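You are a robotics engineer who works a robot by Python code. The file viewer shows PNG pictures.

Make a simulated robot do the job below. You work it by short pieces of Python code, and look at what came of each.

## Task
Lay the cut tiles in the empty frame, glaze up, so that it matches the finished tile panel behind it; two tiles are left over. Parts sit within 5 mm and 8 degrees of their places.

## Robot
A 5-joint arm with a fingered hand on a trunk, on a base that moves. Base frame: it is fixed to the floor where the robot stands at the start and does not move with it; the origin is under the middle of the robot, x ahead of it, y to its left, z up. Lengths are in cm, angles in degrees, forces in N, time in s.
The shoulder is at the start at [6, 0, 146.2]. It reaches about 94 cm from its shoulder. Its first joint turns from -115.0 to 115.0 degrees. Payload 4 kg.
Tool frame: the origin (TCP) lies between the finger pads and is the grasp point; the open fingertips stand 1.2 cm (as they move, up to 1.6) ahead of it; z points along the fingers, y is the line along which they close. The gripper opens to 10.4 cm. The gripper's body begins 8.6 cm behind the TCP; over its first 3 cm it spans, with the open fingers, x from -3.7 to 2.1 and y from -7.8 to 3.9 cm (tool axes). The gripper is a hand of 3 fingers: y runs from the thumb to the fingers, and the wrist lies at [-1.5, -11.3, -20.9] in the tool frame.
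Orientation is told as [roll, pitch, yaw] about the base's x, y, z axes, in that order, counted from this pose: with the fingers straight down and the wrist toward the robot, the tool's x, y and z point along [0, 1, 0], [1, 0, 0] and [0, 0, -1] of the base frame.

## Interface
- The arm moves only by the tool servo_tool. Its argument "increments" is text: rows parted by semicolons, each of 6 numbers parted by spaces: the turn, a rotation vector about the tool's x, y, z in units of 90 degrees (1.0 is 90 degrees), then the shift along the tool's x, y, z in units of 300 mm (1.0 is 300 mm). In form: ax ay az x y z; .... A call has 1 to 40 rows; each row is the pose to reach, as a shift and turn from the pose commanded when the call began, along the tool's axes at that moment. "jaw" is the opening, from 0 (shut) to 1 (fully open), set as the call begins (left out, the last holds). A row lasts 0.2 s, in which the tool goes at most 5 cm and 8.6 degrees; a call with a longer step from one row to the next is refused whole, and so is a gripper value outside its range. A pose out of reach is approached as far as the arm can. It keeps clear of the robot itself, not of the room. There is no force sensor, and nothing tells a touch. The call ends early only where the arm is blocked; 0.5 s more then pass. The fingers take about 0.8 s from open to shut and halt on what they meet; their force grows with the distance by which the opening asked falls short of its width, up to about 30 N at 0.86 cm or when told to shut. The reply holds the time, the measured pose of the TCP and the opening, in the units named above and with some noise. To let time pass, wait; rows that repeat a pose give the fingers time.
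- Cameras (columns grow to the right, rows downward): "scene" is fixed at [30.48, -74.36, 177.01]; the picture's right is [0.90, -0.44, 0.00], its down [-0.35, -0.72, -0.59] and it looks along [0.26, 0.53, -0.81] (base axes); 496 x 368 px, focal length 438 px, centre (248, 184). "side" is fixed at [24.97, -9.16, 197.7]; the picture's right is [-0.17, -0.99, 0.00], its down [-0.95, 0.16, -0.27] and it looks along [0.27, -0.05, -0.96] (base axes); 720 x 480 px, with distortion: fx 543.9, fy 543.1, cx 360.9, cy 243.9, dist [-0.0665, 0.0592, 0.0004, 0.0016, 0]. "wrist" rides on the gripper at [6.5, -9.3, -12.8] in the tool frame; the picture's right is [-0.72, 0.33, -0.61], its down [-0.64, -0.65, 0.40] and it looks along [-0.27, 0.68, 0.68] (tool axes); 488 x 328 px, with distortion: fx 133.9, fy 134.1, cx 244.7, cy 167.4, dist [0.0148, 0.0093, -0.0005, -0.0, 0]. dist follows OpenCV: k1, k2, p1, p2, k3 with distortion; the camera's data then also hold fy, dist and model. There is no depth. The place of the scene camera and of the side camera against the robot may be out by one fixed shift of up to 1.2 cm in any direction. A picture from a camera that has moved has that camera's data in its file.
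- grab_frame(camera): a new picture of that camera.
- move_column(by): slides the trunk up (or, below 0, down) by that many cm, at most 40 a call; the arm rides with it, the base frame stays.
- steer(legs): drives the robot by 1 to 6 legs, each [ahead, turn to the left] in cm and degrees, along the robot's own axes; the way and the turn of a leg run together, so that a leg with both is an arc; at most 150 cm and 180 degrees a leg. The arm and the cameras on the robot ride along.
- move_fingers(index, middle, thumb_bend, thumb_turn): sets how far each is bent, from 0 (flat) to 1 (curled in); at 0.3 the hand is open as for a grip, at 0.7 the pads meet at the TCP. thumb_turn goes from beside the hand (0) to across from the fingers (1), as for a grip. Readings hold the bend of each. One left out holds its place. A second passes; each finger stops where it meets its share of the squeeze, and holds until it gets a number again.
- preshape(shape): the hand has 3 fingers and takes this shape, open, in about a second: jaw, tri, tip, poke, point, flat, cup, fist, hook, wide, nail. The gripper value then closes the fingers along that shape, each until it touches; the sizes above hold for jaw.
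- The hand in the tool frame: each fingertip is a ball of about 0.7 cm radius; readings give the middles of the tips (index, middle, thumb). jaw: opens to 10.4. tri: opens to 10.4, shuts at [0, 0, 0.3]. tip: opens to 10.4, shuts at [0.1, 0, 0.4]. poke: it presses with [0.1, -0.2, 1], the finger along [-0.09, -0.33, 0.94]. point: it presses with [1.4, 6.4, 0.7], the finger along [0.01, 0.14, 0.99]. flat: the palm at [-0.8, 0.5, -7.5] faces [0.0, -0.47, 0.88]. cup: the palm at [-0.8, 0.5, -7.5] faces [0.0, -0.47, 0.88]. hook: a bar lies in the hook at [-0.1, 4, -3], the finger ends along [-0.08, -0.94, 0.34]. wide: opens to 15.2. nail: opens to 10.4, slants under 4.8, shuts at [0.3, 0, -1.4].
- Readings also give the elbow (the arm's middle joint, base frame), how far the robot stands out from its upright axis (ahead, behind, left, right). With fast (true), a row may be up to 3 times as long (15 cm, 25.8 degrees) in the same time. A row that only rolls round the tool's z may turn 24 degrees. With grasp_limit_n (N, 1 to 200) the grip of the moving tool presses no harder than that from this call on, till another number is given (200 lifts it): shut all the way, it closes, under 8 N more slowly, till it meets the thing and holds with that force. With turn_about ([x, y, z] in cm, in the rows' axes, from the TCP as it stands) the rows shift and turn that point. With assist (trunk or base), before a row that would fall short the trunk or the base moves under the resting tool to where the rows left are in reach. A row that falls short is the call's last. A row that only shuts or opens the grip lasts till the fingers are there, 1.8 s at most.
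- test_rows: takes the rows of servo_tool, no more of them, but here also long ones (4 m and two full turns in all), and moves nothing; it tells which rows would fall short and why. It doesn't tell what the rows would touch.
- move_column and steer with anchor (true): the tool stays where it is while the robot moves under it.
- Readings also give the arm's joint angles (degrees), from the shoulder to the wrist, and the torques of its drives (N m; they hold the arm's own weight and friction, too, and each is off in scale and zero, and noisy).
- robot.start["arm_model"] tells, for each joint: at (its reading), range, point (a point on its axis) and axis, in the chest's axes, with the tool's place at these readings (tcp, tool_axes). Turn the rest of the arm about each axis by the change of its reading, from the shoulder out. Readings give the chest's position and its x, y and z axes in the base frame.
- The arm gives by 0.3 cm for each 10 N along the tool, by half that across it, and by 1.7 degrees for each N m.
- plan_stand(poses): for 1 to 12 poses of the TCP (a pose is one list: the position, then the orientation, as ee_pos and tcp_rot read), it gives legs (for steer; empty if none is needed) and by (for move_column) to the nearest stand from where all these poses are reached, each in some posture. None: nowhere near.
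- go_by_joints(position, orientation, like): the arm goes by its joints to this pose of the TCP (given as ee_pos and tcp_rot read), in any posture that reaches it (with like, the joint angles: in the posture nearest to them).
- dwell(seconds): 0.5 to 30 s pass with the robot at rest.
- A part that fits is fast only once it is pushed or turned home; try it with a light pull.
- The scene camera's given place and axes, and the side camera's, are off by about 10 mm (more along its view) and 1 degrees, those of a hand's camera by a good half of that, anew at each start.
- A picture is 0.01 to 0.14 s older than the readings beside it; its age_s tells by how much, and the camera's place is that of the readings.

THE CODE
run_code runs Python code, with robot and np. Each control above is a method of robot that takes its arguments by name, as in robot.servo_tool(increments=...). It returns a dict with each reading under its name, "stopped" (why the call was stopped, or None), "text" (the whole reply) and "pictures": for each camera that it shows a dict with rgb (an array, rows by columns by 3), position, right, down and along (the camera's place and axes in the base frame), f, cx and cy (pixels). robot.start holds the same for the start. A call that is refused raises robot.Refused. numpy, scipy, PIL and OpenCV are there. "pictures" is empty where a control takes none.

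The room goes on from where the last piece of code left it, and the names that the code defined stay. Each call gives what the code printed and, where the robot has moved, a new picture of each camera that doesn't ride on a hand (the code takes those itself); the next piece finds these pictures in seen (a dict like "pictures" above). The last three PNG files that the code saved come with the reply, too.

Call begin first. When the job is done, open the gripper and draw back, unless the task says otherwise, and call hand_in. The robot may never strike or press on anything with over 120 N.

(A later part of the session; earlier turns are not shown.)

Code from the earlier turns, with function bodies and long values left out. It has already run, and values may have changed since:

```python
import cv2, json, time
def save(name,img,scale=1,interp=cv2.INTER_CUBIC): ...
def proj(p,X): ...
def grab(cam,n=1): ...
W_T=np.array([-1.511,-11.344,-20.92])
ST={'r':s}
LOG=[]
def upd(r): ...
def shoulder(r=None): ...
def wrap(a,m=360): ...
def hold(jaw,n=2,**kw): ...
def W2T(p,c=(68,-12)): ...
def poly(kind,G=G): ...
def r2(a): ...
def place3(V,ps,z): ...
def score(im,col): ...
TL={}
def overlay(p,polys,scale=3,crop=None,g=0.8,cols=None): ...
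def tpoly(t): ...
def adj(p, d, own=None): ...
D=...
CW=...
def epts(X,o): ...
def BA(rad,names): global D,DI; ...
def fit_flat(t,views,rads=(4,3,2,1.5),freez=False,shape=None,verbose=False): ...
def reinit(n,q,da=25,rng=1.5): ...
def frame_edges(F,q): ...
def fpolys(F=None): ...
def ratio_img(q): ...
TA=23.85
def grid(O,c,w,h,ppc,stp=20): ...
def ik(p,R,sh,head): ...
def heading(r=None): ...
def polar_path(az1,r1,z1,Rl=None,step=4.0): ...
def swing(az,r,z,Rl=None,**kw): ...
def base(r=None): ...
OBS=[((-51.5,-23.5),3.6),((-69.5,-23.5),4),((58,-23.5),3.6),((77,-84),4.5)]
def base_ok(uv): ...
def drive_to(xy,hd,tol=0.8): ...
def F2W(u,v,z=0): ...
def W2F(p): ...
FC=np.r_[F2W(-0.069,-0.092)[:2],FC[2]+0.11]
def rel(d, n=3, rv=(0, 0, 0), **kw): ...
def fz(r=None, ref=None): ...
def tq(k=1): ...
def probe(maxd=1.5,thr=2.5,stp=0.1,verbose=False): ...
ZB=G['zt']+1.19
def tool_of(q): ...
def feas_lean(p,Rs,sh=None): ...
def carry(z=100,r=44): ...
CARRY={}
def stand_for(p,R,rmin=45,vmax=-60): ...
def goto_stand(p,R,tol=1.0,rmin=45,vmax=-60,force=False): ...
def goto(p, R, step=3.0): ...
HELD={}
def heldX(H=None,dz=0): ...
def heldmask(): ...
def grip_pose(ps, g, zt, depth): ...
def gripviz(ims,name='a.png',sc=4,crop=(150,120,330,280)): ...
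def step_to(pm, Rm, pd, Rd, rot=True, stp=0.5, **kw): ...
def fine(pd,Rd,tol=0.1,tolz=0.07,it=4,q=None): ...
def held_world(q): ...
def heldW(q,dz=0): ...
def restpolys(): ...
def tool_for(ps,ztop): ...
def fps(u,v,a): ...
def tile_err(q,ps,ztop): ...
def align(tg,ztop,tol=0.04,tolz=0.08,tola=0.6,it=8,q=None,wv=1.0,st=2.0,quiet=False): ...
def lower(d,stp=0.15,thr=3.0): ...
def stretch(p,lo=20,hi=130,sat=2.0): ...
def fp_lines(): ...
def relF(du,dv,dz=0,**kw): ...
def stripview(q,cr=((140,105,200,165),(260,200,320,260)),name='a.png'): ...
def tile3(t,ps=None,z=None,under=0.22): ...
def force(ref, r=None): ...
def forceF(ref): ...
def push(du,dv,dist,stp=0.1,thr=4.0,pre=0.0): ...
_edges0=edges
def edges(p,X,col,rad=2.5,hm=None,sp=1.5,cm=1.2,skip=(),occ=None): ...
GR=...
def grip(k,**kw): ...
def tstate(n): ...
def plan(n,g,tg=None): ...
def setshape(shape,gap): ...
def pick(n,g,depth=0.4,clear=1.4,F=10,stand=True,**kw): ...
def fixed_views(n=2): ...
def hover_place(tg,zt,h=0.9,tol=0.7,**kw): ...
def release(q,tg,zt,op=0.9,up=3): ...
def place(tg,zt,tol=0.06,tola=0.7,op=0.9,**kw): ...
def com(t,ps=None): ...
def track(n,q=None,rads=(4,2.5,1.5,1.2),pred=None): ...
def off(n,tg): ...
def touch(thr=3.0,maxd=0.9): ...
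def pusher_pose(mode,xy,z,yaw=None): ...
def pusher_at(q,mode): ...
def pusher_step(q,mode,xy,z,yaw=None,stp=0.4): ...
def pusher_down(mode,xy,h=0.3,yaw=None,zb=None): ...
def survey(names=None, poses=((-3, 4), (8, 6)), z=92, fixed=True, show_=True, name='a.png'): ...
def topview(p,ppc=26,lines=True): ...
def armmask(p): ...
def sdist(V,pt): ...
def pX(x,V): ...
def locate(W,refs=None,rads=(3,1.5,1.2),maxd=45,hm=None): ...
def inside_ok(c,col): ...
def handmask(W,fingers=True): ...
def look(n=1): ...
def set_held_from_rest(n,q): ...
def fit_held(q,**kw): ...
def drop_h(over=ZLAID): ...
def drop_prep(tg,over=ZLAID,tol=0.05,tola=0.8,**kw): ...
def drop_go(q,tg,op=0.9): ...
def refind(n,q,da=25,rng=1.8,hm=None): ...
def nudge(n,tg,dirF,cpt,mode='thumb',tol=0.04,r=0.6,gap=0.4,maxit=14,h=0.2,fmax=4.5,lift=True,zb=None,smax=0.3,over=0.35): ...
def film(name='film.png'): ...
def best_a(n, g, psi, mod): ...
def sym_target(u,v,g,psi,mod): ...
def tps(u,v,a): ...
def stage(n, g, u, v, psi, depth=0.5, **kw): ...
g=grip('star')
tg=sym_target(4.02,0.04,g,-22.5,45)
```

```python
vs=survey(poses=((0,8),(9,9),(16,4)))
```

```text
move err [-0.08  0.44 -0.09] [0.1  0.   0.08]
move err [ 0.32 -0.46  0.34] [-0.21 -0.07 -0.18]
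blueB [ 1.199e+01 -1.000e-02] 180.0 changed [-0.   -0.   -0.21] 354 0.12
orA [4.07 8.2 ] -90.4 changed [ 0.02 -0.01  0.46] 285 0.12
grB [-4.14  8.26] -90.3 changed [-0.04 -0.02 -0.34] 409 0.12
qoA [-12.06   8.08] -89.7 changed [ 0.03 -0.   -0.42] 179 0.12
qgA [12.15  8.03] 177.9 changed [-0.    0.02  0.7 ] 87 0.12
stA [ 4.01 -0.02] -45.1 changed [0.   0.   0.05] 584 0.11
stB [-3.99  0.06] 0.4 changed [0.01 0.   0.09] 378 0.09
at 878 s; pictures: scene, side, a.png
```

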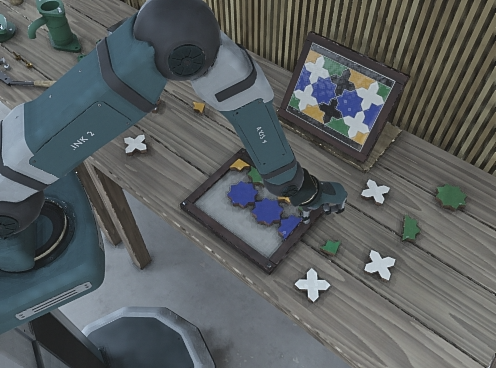

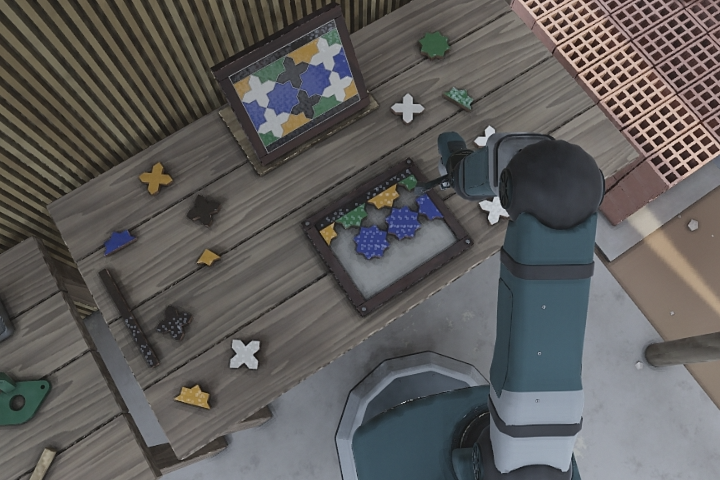

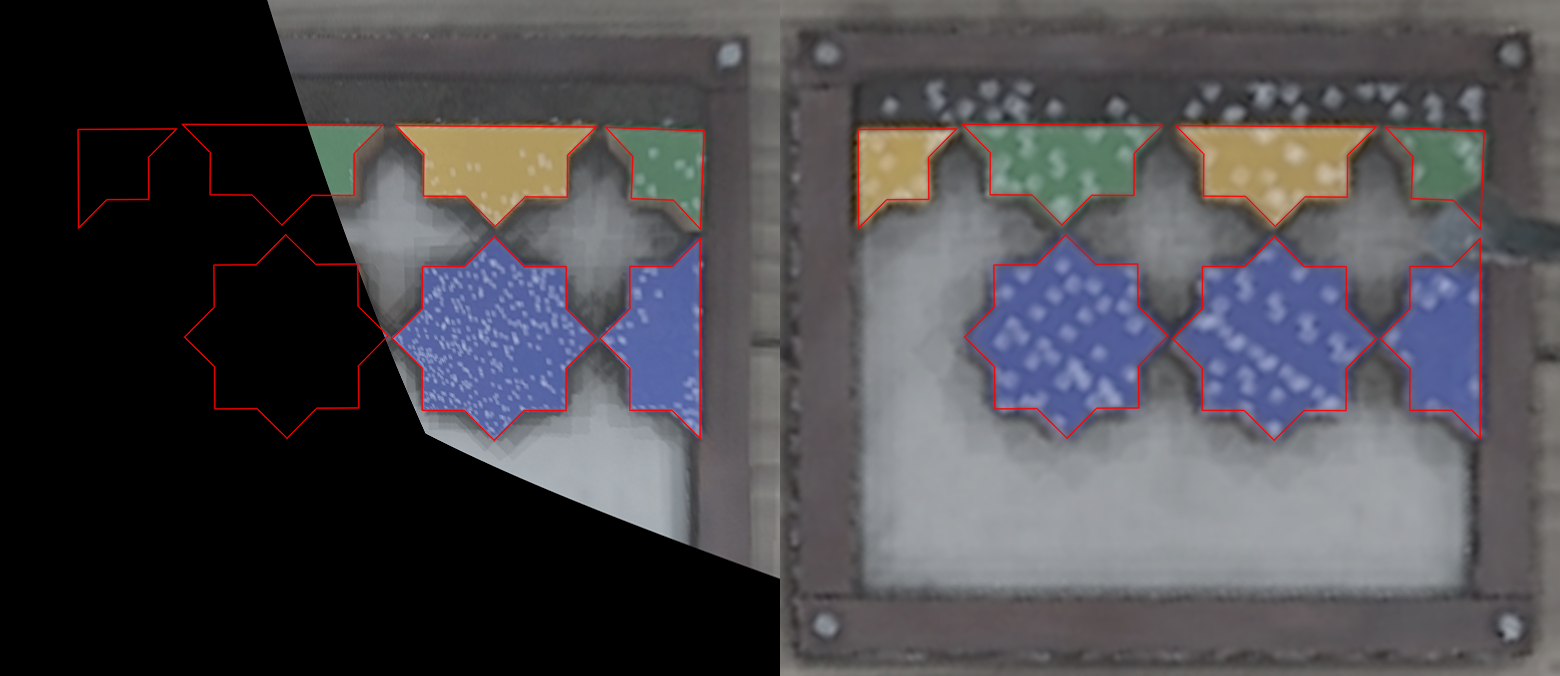

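```python
from scipy.optimize import minimize
def dense(V,stp=0.25): return np.concatenate([np.linspace(V[k],V[(k+1)%len(V)],max(2,int(np.linalg.norm(V[k]-V[(k+1)%len(V)])/stp)+1))[:-1] for k in range(len(V))])
def clearance(kind,ps,skip=None):
    V=place3(poly(kind),ps,0)[:,:2]; out={}
    for n,t in TL.items():
        if n==skip or not t['z'] or t.get('state','rest')!='rest' or (t['kind']!='strip' and np.linalg.norm(t['ps'][:2]-ps[:2])>9): continue
        U=tpoly(t)[:,:2]; out[n]=min(min(sdist(U-ps[:2],p-ps[:2]) for p in V),min(sdist(V-ps[:2],p-ps[:2]) for p in U))
    return out
def hole(u,v,th=0,skip=None):
    def f(x):
        c=np.array(list(clearance('cross',fps(u+x[0],v+x[1],th+x[2]*10),skip).values())); return np.log(np.exp(-c/0.04).sum())*0.04+0.5*x[2]**2
    x=minimize(f,np.zeros(3),method='Nelder-Mead',options=dict(initial_simplex=np.r_[np.zeros((1,3)),np.eye(3)*0.05],xatol=2e-3,fatol=1e-4)).x
    ps=fps(u+x[0],v+x[1],th+x[2]*10); print('hole',round(u+x[0],2),round(v+x[1],2),round(x[2]*10,1),{k:round(c,2) for k,c in clearance('cross',ps,skip).items() if c<1}); return ps
hole(0,4); 
g=grip('cross'); g['a']=best_a('w2',g,-8,90); th=90*np.round((-45+90-g['a'])/90); tg=hole(8,4,th); plan('w2',g,tg)
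q=pick('w2',g,depth=0.3)
```

```text
hole -0.01 4.12 0.3 {'orA': 0.19, 'grB': 0.24, 'stA': 0.13, 'stB': 0.12}
hole 8.03 4.02 -0.4 {'blueB': 0.1, 'orA': 0.1, 'qgA': 0.13, 'stA': 0.12}
w2 pick: az -7 base [ 22. -72.] reach 45 | place: az -45 base [-39. -60.] reach 66
stand [ 21.8 -71.2] head -10.1 lean 0.16 reach 45.0
seen at [-0.04  0.   -0.03] 62 0.06
fine 1 [ 0.03 -0.04 -0.02] (415, 0.15)
fine 1 [ 0.02 -0.07 -0.04] (370, 0.15)
moved by [-0.09  0.03  0.44] 51 0.07
gap 3.31 3.16 [[-0.04, 2.22, 0.48], [-0.86, -0.24, -5.73], [0.13, -2.48, 0.34]] in hand [-0.02  0.07  0.06  0.43  0.3   1.56] (69, 72, 0.14)
at 901 s; pictures: scene, side, pick.png
```

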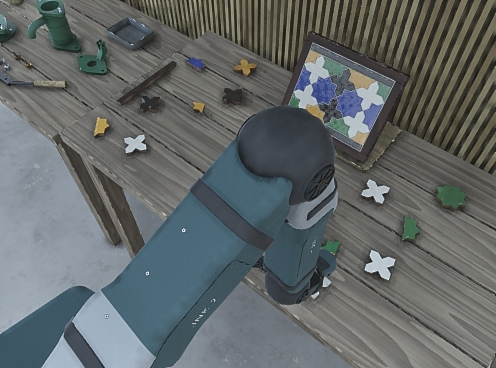

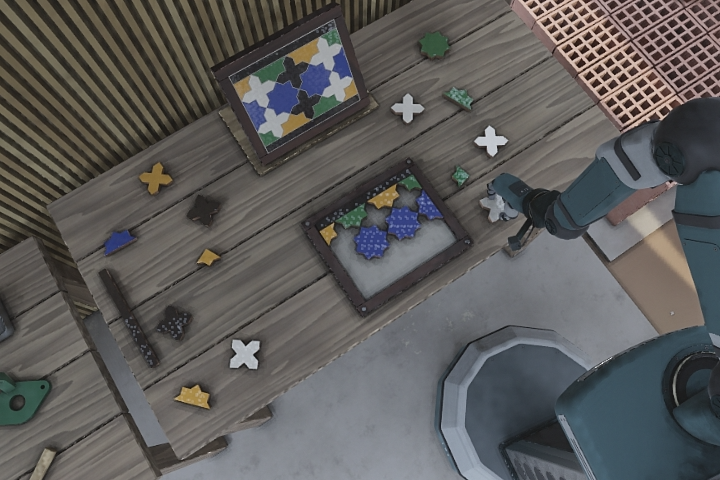

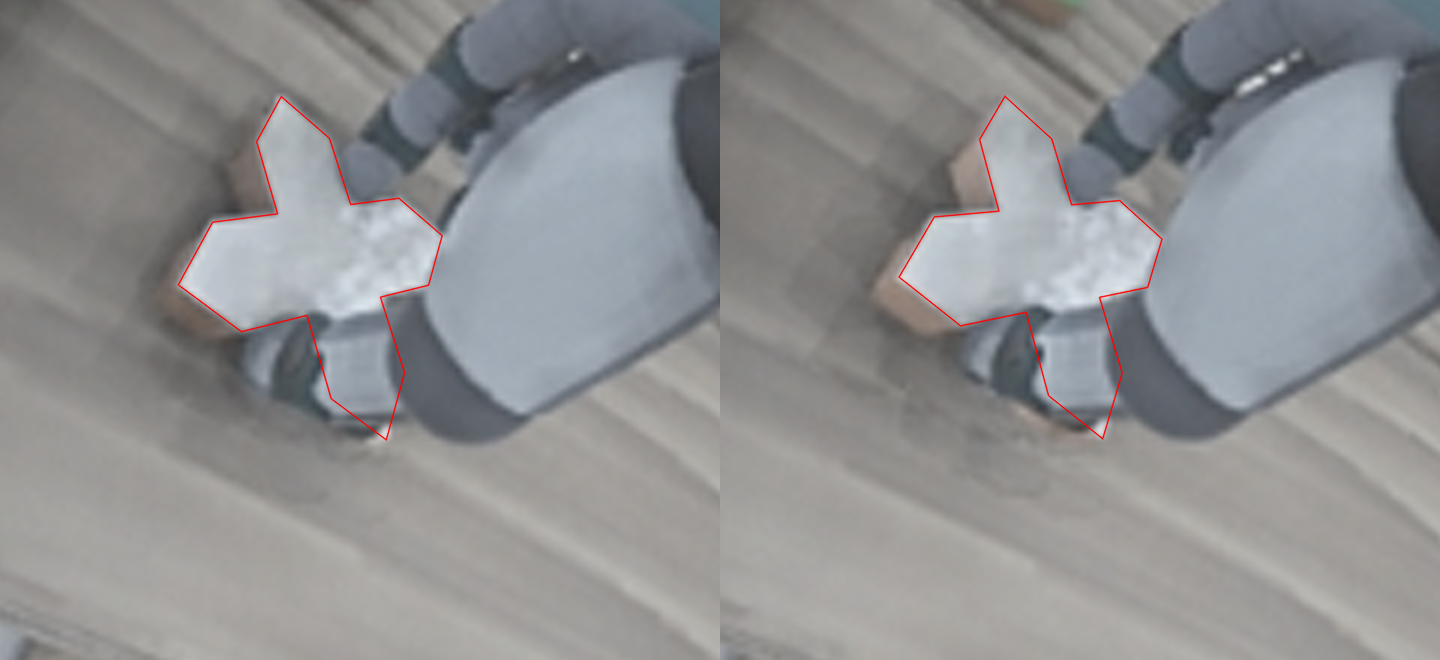

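```python
for i in range(2):
    upd(robot.dwell(seconds=6)); q=look(); x=fit_held(q,sz=0.15); print(x.round(2),HELD['fit'],ST['r']['finger_gap'])
if abs(x[2])<0.12:
    q=drop_prep(tg,tol=0.06)
    x=fit_held(q,sz=0.15); print(x.round(2),ST['r']['ee_pos'],ST['r']['finger_gap']); fit_held(q)
    Cx=adj(grab('scene',2),D['scene']); uv=proj(Cx,np.r_[tg[:2],ZB]).astype(int)
    save('a.png',np.hstack([overlay(q,[heldW(q)]+restpolys(),6,(180,150,300,270),0.7),overlay(Cx,[heldW(q)],12,(uv[0]-30,uv[1]-30,uv[0]+30,uv[1]+30),0.7)]))
```

```text
[-0.03  0.03  0.03 -0.23  0.    1.13] (74, 74, 0.13) 3.01
[-0.07  0.05  0.07 -0.08  0.13  0.55] (71, 73, 0.12) 3.01
STOPPED: stopped in leg 1: the robot was blocked (the scanner: something stands in an arm's way); the commanded pose is now the measured one
STOPPED: stopped in leg 1: the robot was blocked (the scanner: something stands in an arm's way); the commanded pose is now the measured one
stand [-39.  -59.8] head -49.0 lean -0.04 reach 66.3
in hand [-0.01  0.12 -0.    0.1   0.53  0.96] (63, 72, 0.08)
  al 0 [0.05 0.   1.32] -0.41 [ 0.2 -0.2] (603, 0.12) (63, 72, 0.08)
  al 1 [-0.03  0.13  0.06] -0.62 [ 0.3 -0.5] (560, 0.1) (62, 74, 0.07)
  al 2 [-0.1   0.06  0.04] -0.02 [-0.1  0.1] (551, 0.11) (62, 73, 0.09)
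  al 3 [-0.03 -0.    0.  ] -0.06 [-0.   0.1] (548, 0.11) (66, 73, 0.09)
  al 0 [-0.03 -0.    0.4 ] -0.05 [-0.   0.1] (548, 0.11) (66, 73, 0.09)
  al 1 [-0.01 -0.02  0.06] 0.08 [ 0.1 -0.1] (540, 0.1) (66, 73, 0.08)
force [ 0.1  0.6 -0.8]
[ 0.    0.1  -0.02  0.14  0.71  1.06] [65.06, -25.75, 88.24] 3.1
at 940 s; pictures: scene, side, a.png
```

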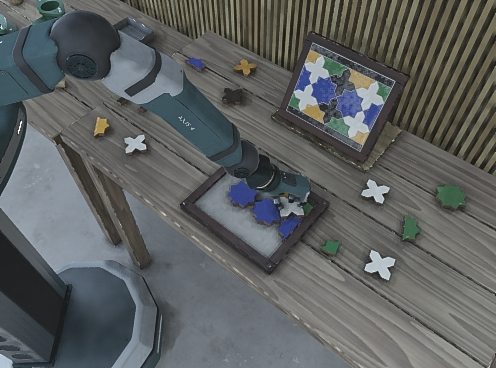

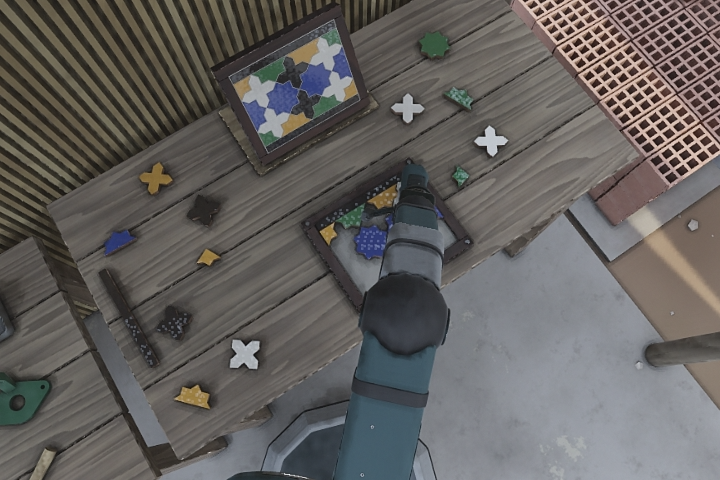

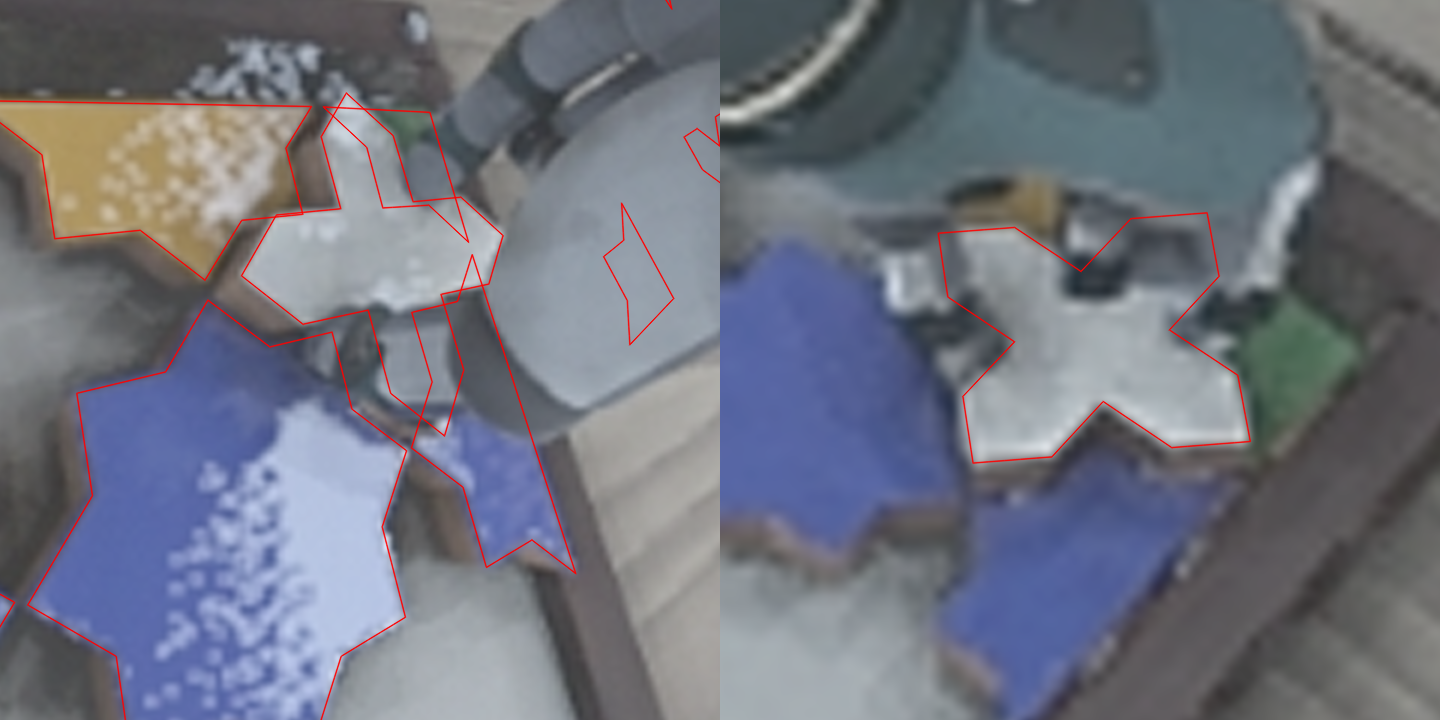

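```python
for l in LOG[-45:]:
    if l.get('stopped'): print(l['time'],W2T(np.array(l['chest position'])).round(1),round(wrap(heading(l)-TA),1),'tcp',W2T(np.array(l['ee_pos'])).round(1),'to post axis',np.hypot(*(W2T(np.array(l['ee_pos']))-[77,-84])).round(1),l['joint torques'])
POSTS=[((77,-84),16),((-100,8),18)]   # roof post, pump on the next table
def sweep_bad(uv,a0,a1):
    for a in np.radians(np.linspace(a0,a1,30)):
        d=np.array([-np.sin(a),np.cos(a)])
        for c,r in POSTS:
            s_=np.clip((np.array(c)-uv)@d,0,57)
            if np.hypot(*(uv+s_*d-c))<r: return True
    return False
def goto_stand(p,R,tol=1.0,rmin=45,vmax=-60,force=False):
    b1,az,rad=stand_for(p,R,rmin,vmax); uv=W2T(b1); wr=np.hypot(*((np.array(p)+R@W_T)[:2]-b1))-6
    assert wr<66.5 and -115<uv[0] and np.hypot(*(uv-OBS[3][0]))>38.5 and uv[0]<52,('stand',uv,rad)
    n=np.array([-np.sin(np.radians(az)),np.cos(np.radians(az))])
    Rr,ph=feas_lean(p,R); rr=np.hypot(*((np.array(p)+R@W_T)-shoulder())[:2])
    if abs(ph)<tol and 30<rr<66.5 and not force: print('stay',round(ph,2),round(rr,1)); return
    carry()
    def turn(a):
        r=upd(robot.steer(legs=[[0,float(a)]]))
        if r['stopped']: raise RuntimeError('base stopped')
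    b,h=base()
    if abs((b1-b)@n)>2.5 or not 31<np.hypot(*((np.array(p)+R@W_T)[:2]-b))-6<66.5:
        d=b1-b
        for f in np.linspace(0.15,1,20): assert all(np.hypot(*(W2T(b+f*d)-c))>30.5+r for c,r in OBS),('path',W2T(b+f*d))
        a=np.degrees(np.arctan2(d[1],d[0])); opts=[]
        for aa in (a,a+180):
            rl=wrap(aa-TA); h0=wrap(h-TA); h1=wrap(az-TA)
            bad=sweep_bad(W2T(b),h0,rl) or sweep_bad(uv,rl,h1) or any(sweep_bad(W2T(b+f*d),rl,rl) for f in np.linspace(0,1,12))
            opts.append((abs(rl-h0)+abs(h1-rl)+(300 if abs(rl)>125 else 0)+(2000 if bad else 0),rl-h0))
        assert min(opts)[0]<2000,'no clear swing'
        t1=min(opts)[1]
        for k in range(2):
            if abs(t1)>0.7: turn(t1)
            b,h=base(); d=b1-b; t1=wrap(np.degrees(np.arctan2(d[1],d[0]))-h,180)
            if abs(np.radians(t1))*np.hypot(*d)<0.8: break
        for k in range(3):
            b,h=base(); fw=np.array([np.cos(np.radians(h)),np.sin(np.radians(h))]); d=b1-b
            L=d@fw if (k==0 or abs(fw@n)<0.45) else (d@n)/(fw@n)
            if k and (abs(d@n)<0.5 or abs(L)>8): break
            r=upd(robot.steer(legs=[[float(np.clip(L,-150,150)),0]]))
            if r['stopped']: raise RuntimeError('base stopped')
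    for k in range(3):
        b,h=base(); e=(b1-b)@n; hd=az+np.degrees(np.arcsin(np.clip(e/6,-.55,.55))); t2=wrap(hd-TA)-wrap(h-TA)
        if abs(t2)<2.5: break
        assert not sweep_bad(W2T(b),wrap(h-TA),wrap(hd-TA))
        turn(t2)
    Rr,ph=feas_lean(p,R); print('stand',W2T(base()[0]).round(1),'head',round(wrap(heading()-TA),1),'lean',round(ph,2),'reach',round(np.hypot(*(np.array(p)-shoulder())[:2]),1))
```

```text
924.8 [ 21.9 -71.3] -99.5 tcp [ 71.2 -79.4] to post axis 7.4 [0.62, -13.8, -0.65, -3.72, -0.03, -0.7, 0.07]
927.5 [ 21.9 -71.3] -100.1 tcp [ 70.8 -80.3] to post axis 7.2 [0.85, -14.26, -0.81, -4.19, -0.03, -0.72, 0.03]
at 940 s; pictures: none, as the robot has not moved
```

```python
def seat(tg,maxd=0.45,thr=2.0,op=0.7):
    n=HELD['name']; d,f=lower(maxd,stp=0.1,thr=thr)
    q=look(); fit_held(q); e,yaw,tilt=tile_err(q,tg,ZB); print('before release',e.round(2),round(yaw,2),tilt.round(1),'tcp z',round(tool_of(q)[0][2],2))
    X=heldW(q); gap=ST['r']['finger_gap']; ims=[(q,[X])]
    hold(0,n=2,grasp_limit_n=3)
    hold((gap+0.35+op)/10.4,n=3,grasp_limit_n=10); HELD.clear(); CARRY.clear()
    t=TL[n]; t['ps']=tg.copy(); t['z']=ZB; t['state']='free'
    rel((0,0,3),n=5); q2=look(); Sx,Cx=fixed_views(1)
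    views=[(q2,q2['hm']),(Sx,armmask(Sx)),(Cx,armmask(Cx))]
    o=fit_flat(t,views,rads=(3,2,1.5,1.2),freez=True); print('seated: dz',round(o[0][3]-ZB,2),'off',((o[0][:2]-tg[:2])@r2(FC[2])).round(2),round(wrap(o[0][2]-tg[2]),1),o[1],round(o[2],2))
    o=fit_flat(t,views,rads=(2,1.5,1.2)); t['ps']=o[0][:3]; t['state']='rest'
    gripviz([(q,[X]),(q2,[tpoly(t)])],name='place.png',crop=(180,150,300,270),sc=6); return q2
q=seat(tg)
```

```text
lower 0.2 [0.3, 2.5]
before release [ 0.03 -0.02  1.09] -0.65 [0. 0.] tcp z 87.95
seated: dz -0.04 off [ 0.01 -0.01] 0.4 88 0.11
at 944 s; pictures: scene, side, place.png
```

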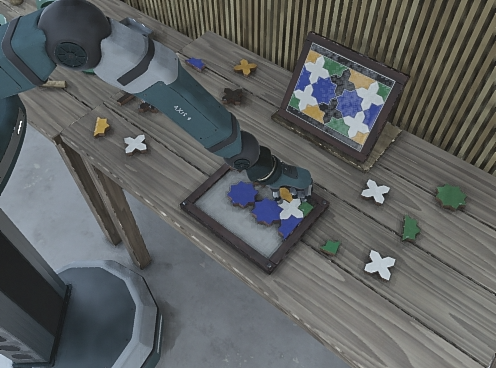

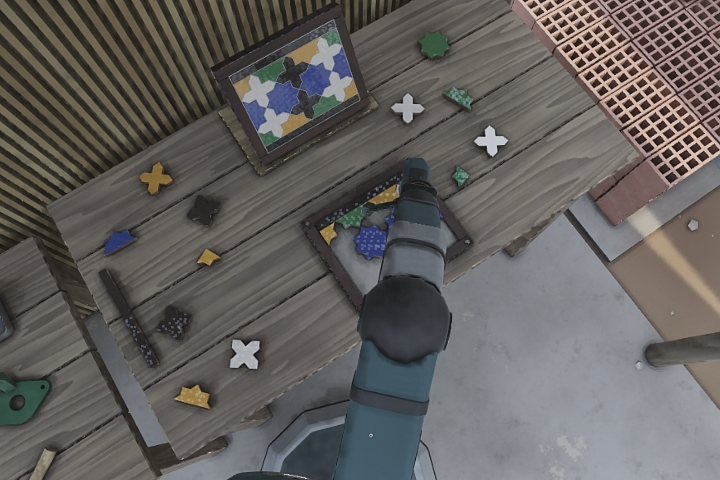

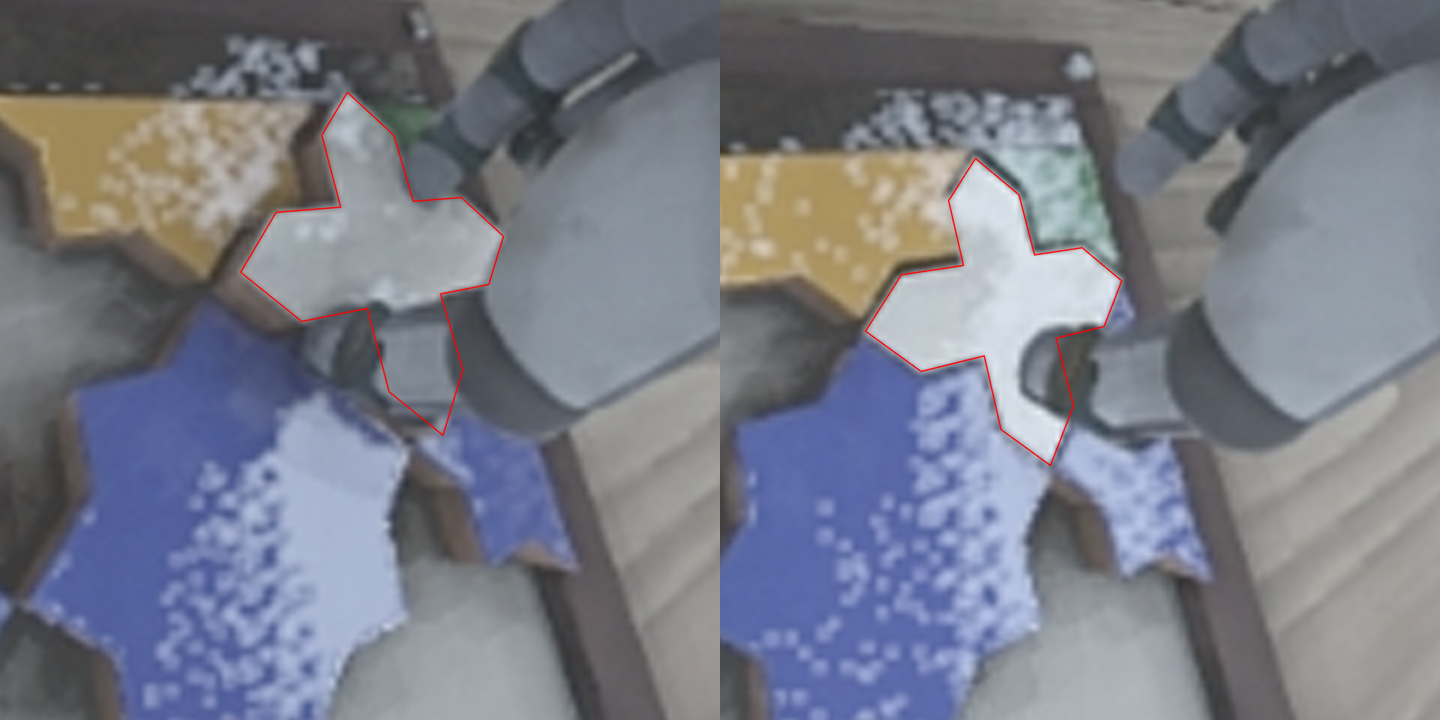

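```python
CW['black']=(np.array([-.45,-.25,-.3]),13)
def edges(p,X,col,rad=2.5,hm=None,sp=1.5,cm=1.2,skip=(),occ=None):
    o=_edges0(p,X,col,rad,hm,sp,cm,skip,occ)
    if o is None or col!='black': return o
    im=p['f32']; Q=(o['uv']+1.5*o['N'])[None].astype(np.float32); C=cv2.remap(im,Q[...,0],Q[...,1],cv2.INTER_LINEAR)[0]
    Q=(o['uv']-1.5*o['N'])[None].astype(np.float32); I=cv2.remap(im,Q[...,0],Q[...,1],cv2.INTER_LINEAR)[0]
    framecol=(C[:,2]>C[:,1])&(C[:,0]>C[:,1]+3)&(C[:,0]<100)&(C[:,2]<C[:,0]+8)
    k=~framecol&(C.max(1)-I.max(1)>18)&(I.max(1)-I.min(1)<20)
    if not k.any(): return None
    return {a:(b[k] if a!='n0' else b) for a,b in o.items()}
g=grip('cross'); g['a']=best_a('k2',g,34,90); th=90*np.round((-45+90-g['a'])/90); tg=hole(0,4.1,th); plan('k2',g,tg)
q=pick('k2',g,depth=0.3)
```

```text
hole -0.01 4.12 0.3 {'orA': 0.19, 'grB': 0.24, 'stA': 0.13, 'stB': 0.12, 'w2': 0.24}
k2 pick: az 34 base [ -4. -60.] reach 62 | place: az -45 base [-46. -60.] reach 65
stand [ -3.8 -60.7] head 33.9 lean -0.05 reach 63.5
seen at [0.   0.01 0.24] 38 0.09
fine 1 [ 0.23  0.   -0.01] (272, 0.13)
fine 4 [ 0.02  0.1  -0.03] (251, 0.12)
moved by [-0.06 -0.17 -0.58] 46 0.11
gap 3.3 3.11 [[-0.01, 2.16, 0.31], [-0.86, -0.18, -5.84], [0.09, -2.53, 0.31]] in hand [-0.03  0.07  0.04  0.29  0.27  0.32] (69, 72, 0.11)
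at 970 s; pictures: scene, side, pick.png
```

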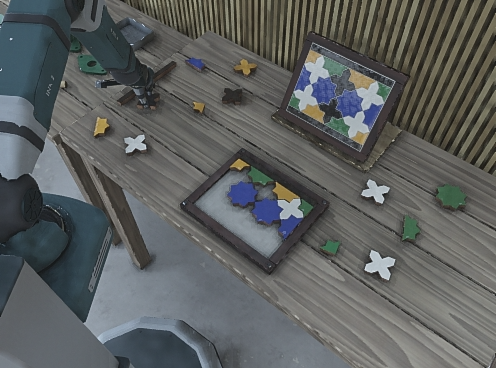

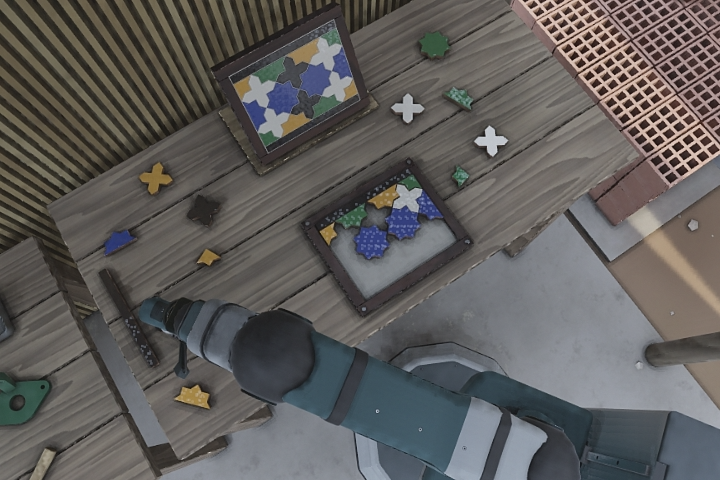

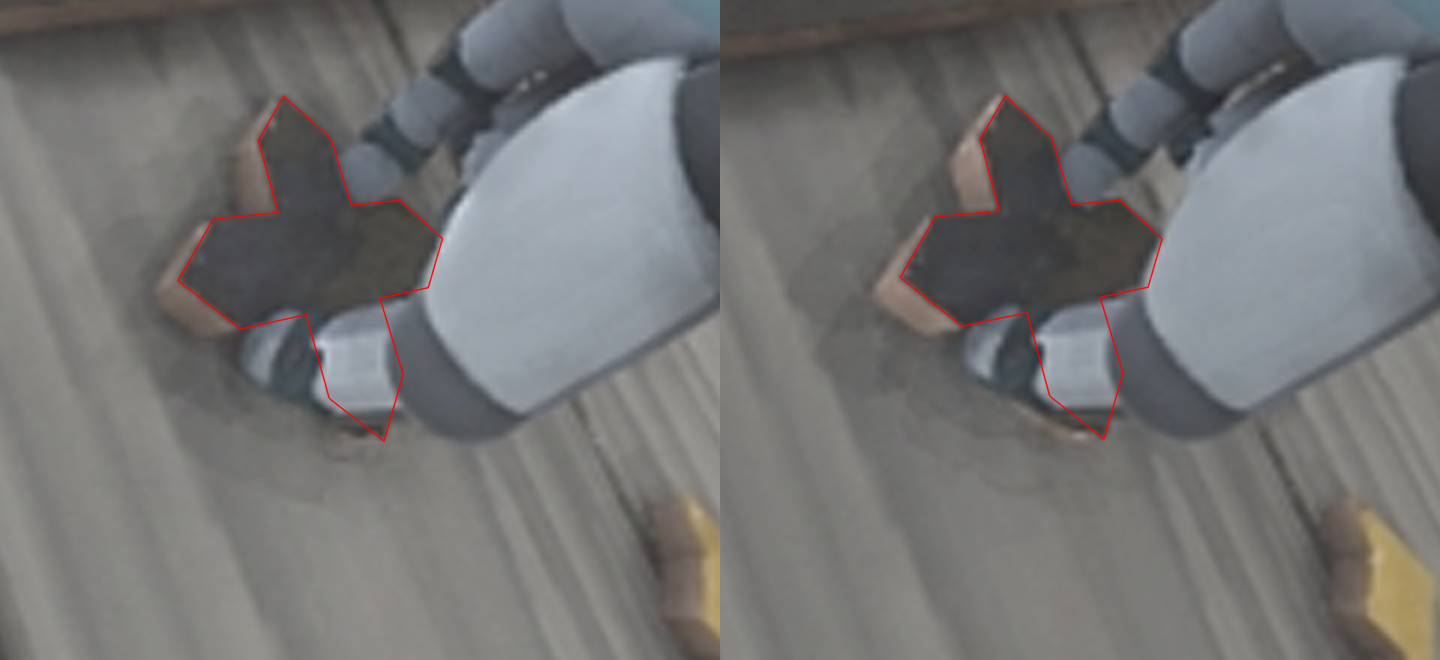

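```python
def prep_view(q,tg):
    Cx=adj(grab('scene',1),D['scene']); uv=proj(Cx,np.r_[tg[:2],ZB]).astype(int)
    save('a.png',np.hstack([overlay(q,[heldW(q)]+restpolys(),6,(180,150,300,270),0.6),overlay(Cx,[heldW(q)],12,(uv[0]-30,uv[1]-30,uv[0]+30,uv[1]+30),0.6)]))
q=drop_prep(tg,tol=0.06); prep_view(q,tg)
```

```text
stand [-45.5 -59.9] head -47.2 lean -0.06 reach 65.3
in hand [-0.02  0.07  0.    0.87  0.62 -0.17] (46, 73, 0.14)
  al 0 [ 0.22 -0.03  1.27] 0.32 [-0.1  0.4] (428, 0.14) (46, 74, 0.13)
  al 1 [-0.15  0.02  0.06] 0.41 [ 1.6 -1.6] (391, 0.14) (36, 75, 0.14)
  al 2 [0.11 0.12 0.02] 0.82 [ 1.5 -1.6] (400, 0.14) (40, 74, 0.11)
  al 3 [-0.09 -0.03  0.07] -0.41 [ 2.1 -1.9] (387, 0.12) (39, 74, 0.11)
  al 0 [-0.09 -0.03  0.47] -0.43 [ 2.1 -1.9] (387, 0.12) (39, 74, 0.12)
  al 1 [0.04 0.1  0.03] 0.14 [ 1.3 -1.5] (379, 0.13) (33, 75, 0.13)
  al 2 [0.06 0.09 0.03] 0.19 [ 0.2 -0.6] (389, 0.13) (37, 72, 0.12)
  al 3 [ 0.05 -0.01 -0.02] -0.67 [ 0.5 -0.1] (385, 0.14) (42, 75, 0.17)
force [0.5 0.6 4.3]
at 992 s; pictures: scene, side, a.png
```

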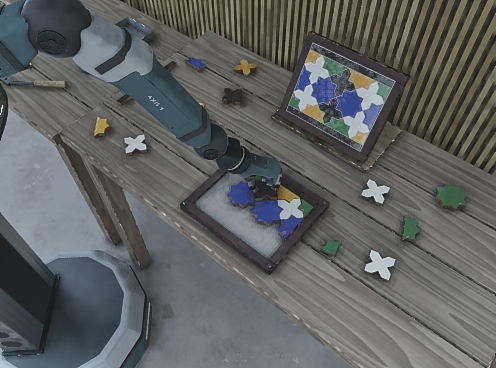

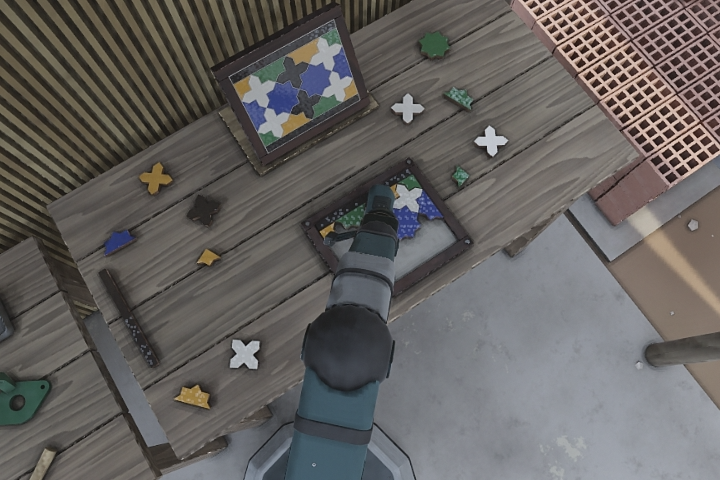

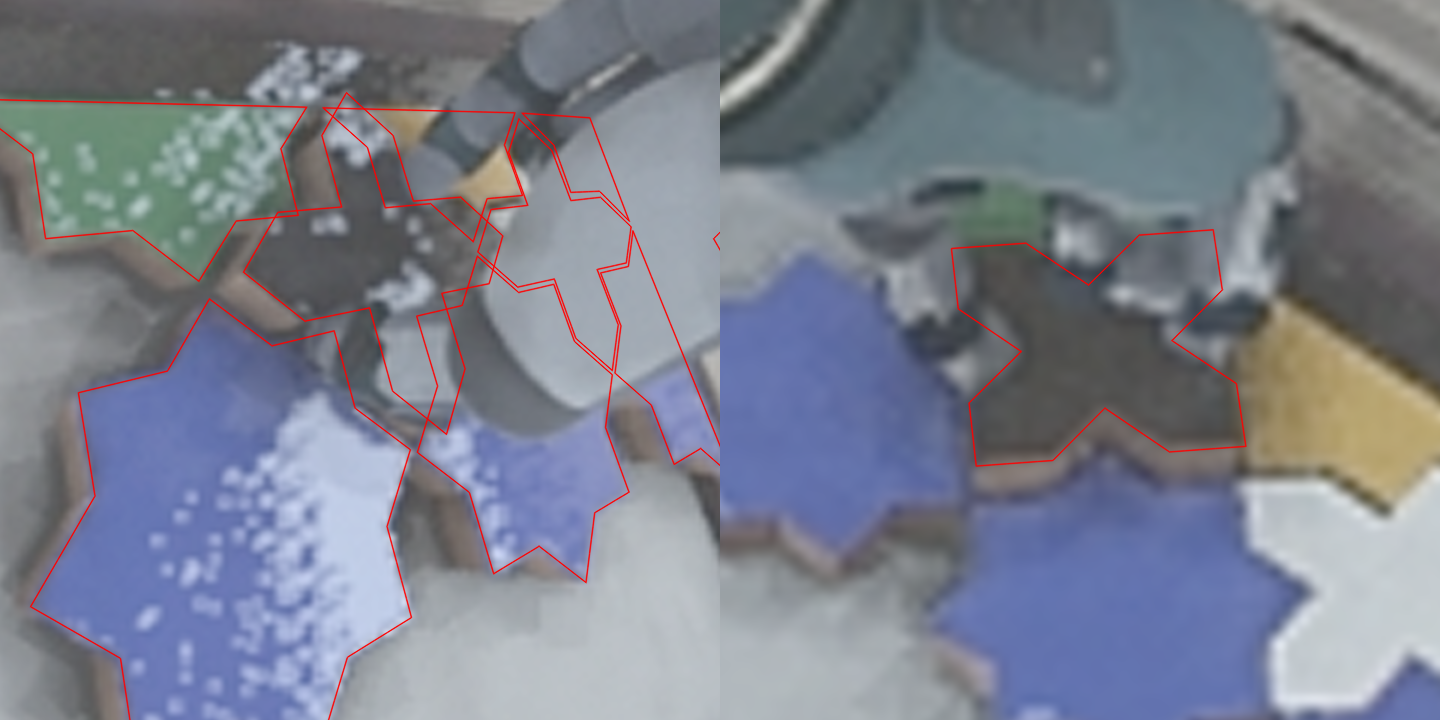

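```python
def seat(tg,maxd=0.4,thr=2.0,op=0.7):
    n=HELD['name']
    if maxd>0: lower(maxd,stp=0.1,thr=thr)
    q=look(); fit_held(q); e,yaw,tilt=tile_err(q,tg,ZB); print('before release',e.round(2),round(yaw,2),tilt.round(1),'tcp z',round(tool_of(q)[0][2],2))
    if np.hypot(*e[:2])>0.17 or e[2]>1.36: print('NOT RELEASED'); prep_view(q,tg); return q
    X=heldW(q); gap=ST['r']['finger_gap']
    hold(0,n=2,grasp_limit_n=3)
    hold((gap+0.35+op)/10.4,n=3,grasp_limit_n=10); HELD.clear(); CARRY.clear()
    t=TL[n]; t['ps']=tg.copy(); t['z']=ZB; t['state']='free'
    rel((0,0,3),n=5); q2=look(); Sx,Cx=fixed_views(1)
    views=[(q2,q2['hm']),(Sx,armmask(Sx)),(Cx,armmask(Cx))]
    o=fit_flat(t,views,rads=(2,1.5,1.2),freez=True); print('seated: dz',round(o[0][3]-ZB,2),'off',((o[0][:2]-tg[:2])@r2(FC[2])).round(2),round(wrap(o[0][2]-tg[2]),1),o[1],round(o[2],2))
    o=fit_flat(t,views,rads=(2,1.5,1.2)); t['ps']=o[0][:3]; t['state']='rest'
    uv=proj(Cx,np.r_[tg[:2],ZB]).astype(int)
    save('place.png',np.hstack([overlay(q2,[],6,(180,150,300,270),0.6),overlay(Cx,[],12,(uv[0]-30,uv[1]-30,uv[0]+30,uv[1]+30),0.6)])); return q2
q=seat(tg,maxd=0)
```

```text
before release [ 0.04 -0.    1.12] -0.51 [ 0.6 -0.2] tcp z 87.95
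seated: dz -0.16 off [ 0.01 -0.09] 0.4 43 0.18
at 996 s; pictures: scene, side, place.png
```

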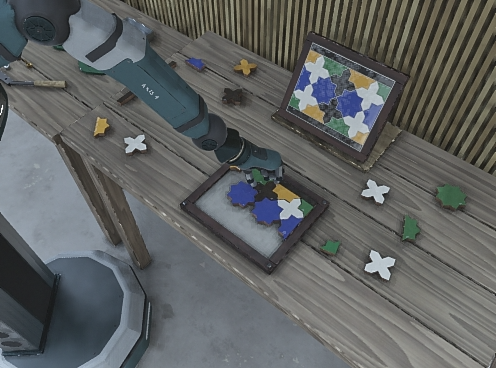

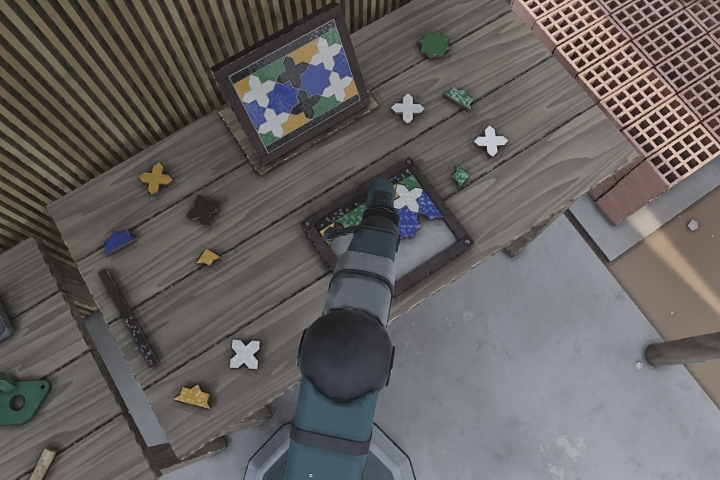

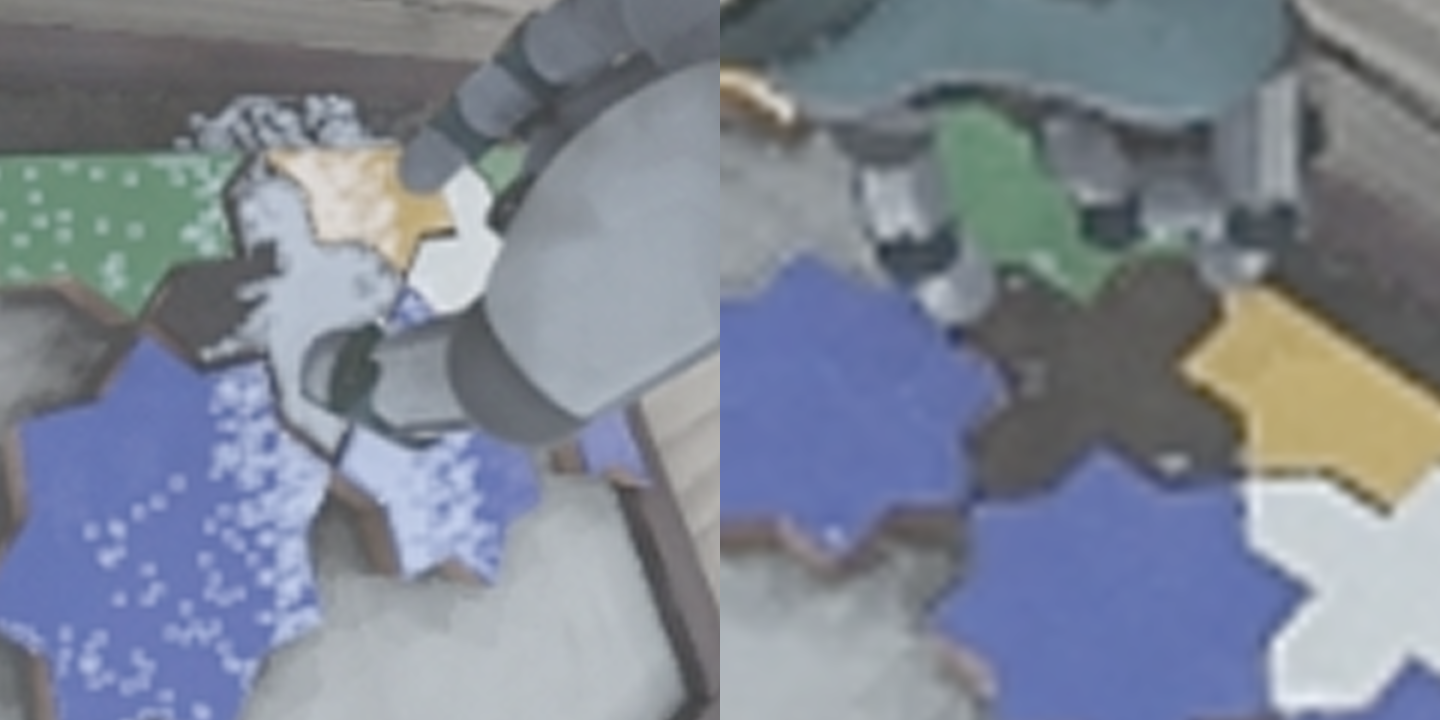

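```python
GR['flatT']=dict(c=(1.62,0),a=0,w=3.15,shape='tri')   # thumb on the flat edge, fingers astride the point
g=grip('flatT')
q=stage('blueA',g,-20,-8,-50,clear=1.8)
```

```text
blueA pick: az -2 base [-47. -60.] reach 72 | place: az -50 base [-80. -60.] reach 73
stand [-45.6 -59.7] head 9.6 lean -0.06 reach 72.3
seen at [-0.02 -0.24 -0.45] 48 0.1
fine 1 [-0.07 -0.22 -0.16] (85, 0.17)
fine 2 [ 0.05 -0.02 -0.04] (86, 0.14)
moved by [-0.13 -0.04 -0.6 ] 48 0.09
gap 2.83 2.81 [[0.92, 2.01, 0.43], [-0.9, 1.97, 0.34], [0.05, -2.37, 0.33]] in hand [-0.05  0.04  0.07  1.08  1.11 -0.07] (67, 68, 0.07)
stand [-81.8 -60.2] head -50.3 lean 0.05 reach 74.9
in hand [-0.04  0.04  0.    0.95 -1.18 -0.31] (66, 66, 0.1)
after release moved [ 0.01 -0.  ] 1.13 off target [ 0.05 -0.07] 0.62 47 0.06
('blueA', array([-21.19,  -9.12]), np.float64(40.6), array([-24.68,   3.12]), np.float64(40.6))
at 1039 s; pictures: scene, side, pick.png, place.png
```

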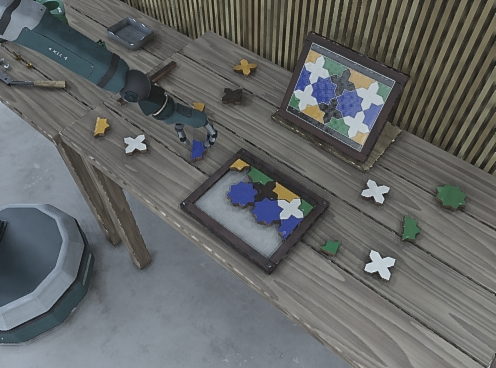

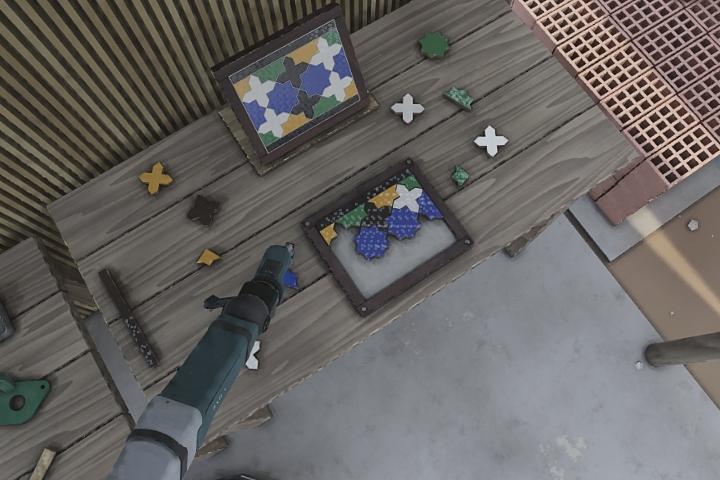

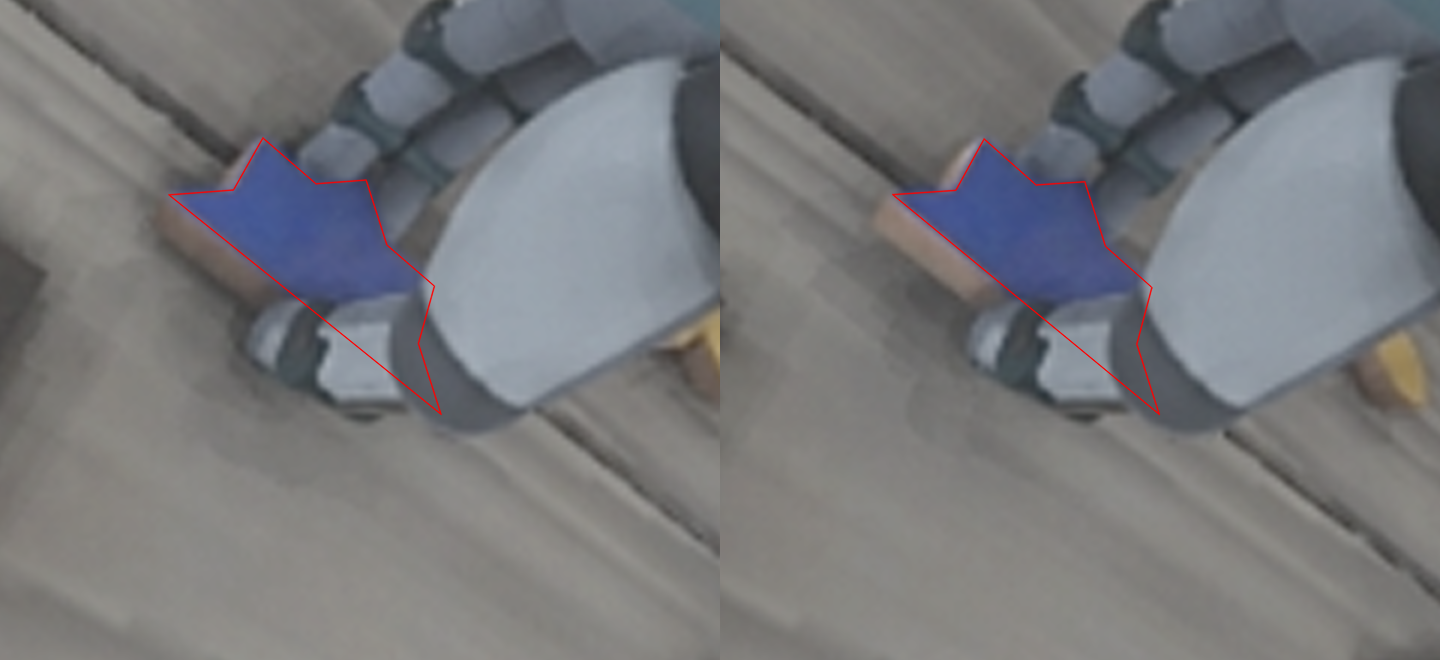

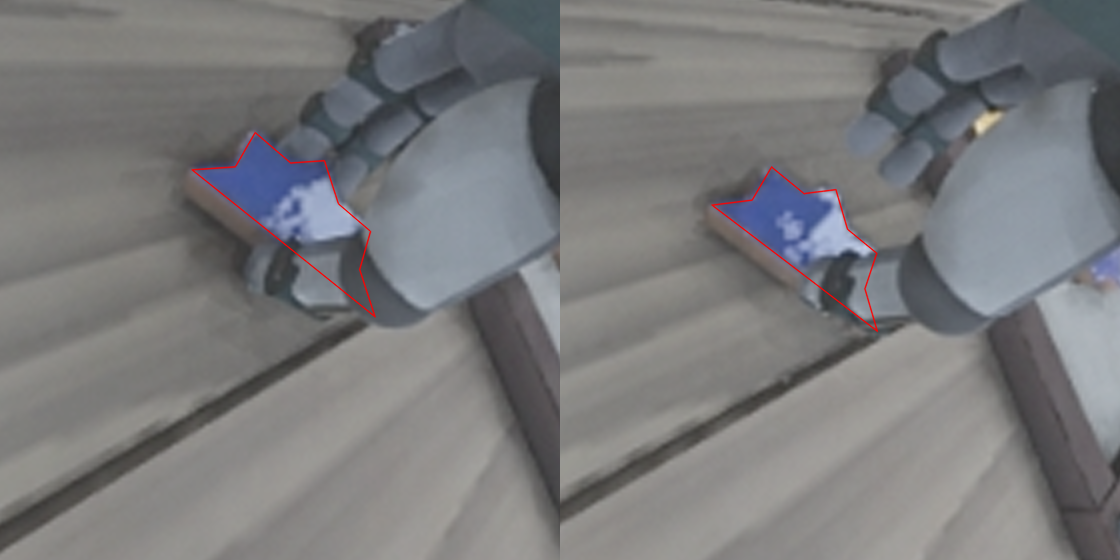

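```python
g=grip('flatT')
q=stage('orB',g,-21,-20,32,clear=1.8)
```

```text
orB pick: az -47 base [-89. -60.] reach 52 | place: az 32 base [  8. -63.] reach 45
stand [-88.9 -60.3] head -45.0 lean -0.06 reach 52.2
seen at [-0.05  0.03 -0.47] 49 0.13
fine 1 [ 0.03 -0.01  0.08] (258, 0.17)
fine 2 [0.06 0.02 0.  ] (271, 0.19)
moved by [ 0.01 -0.03 -0.41] 41 0.11
gap 2.51 2.58 [[0.89, 2.08, 0.46], [-0.87, 2.03, 0.28], [0.03, -2.06, 0.29]] in hand [-0.03  0.04 -0.01  0.29 -1.33  0.12] (59, 67, 0.12)
stand [  9.3 -62.3] head 32.5 lean 0.07 reach 46.0
in hand [-0.01  0.08 -0.    0.15 -1.38 -0.12] (67, 67, 0.09)
after release moved [-0.03 -0.1 ] -1.09 off target [ 0.07 -0.06] 0.1 48 0.06
('orB', array([-20.08, -21.43]), np.float64(122.1), array([-23.58,  -9.2 ]), np.float64(122.0))
at 1082 s; pictures: scene, side, pick.png, place.png
```

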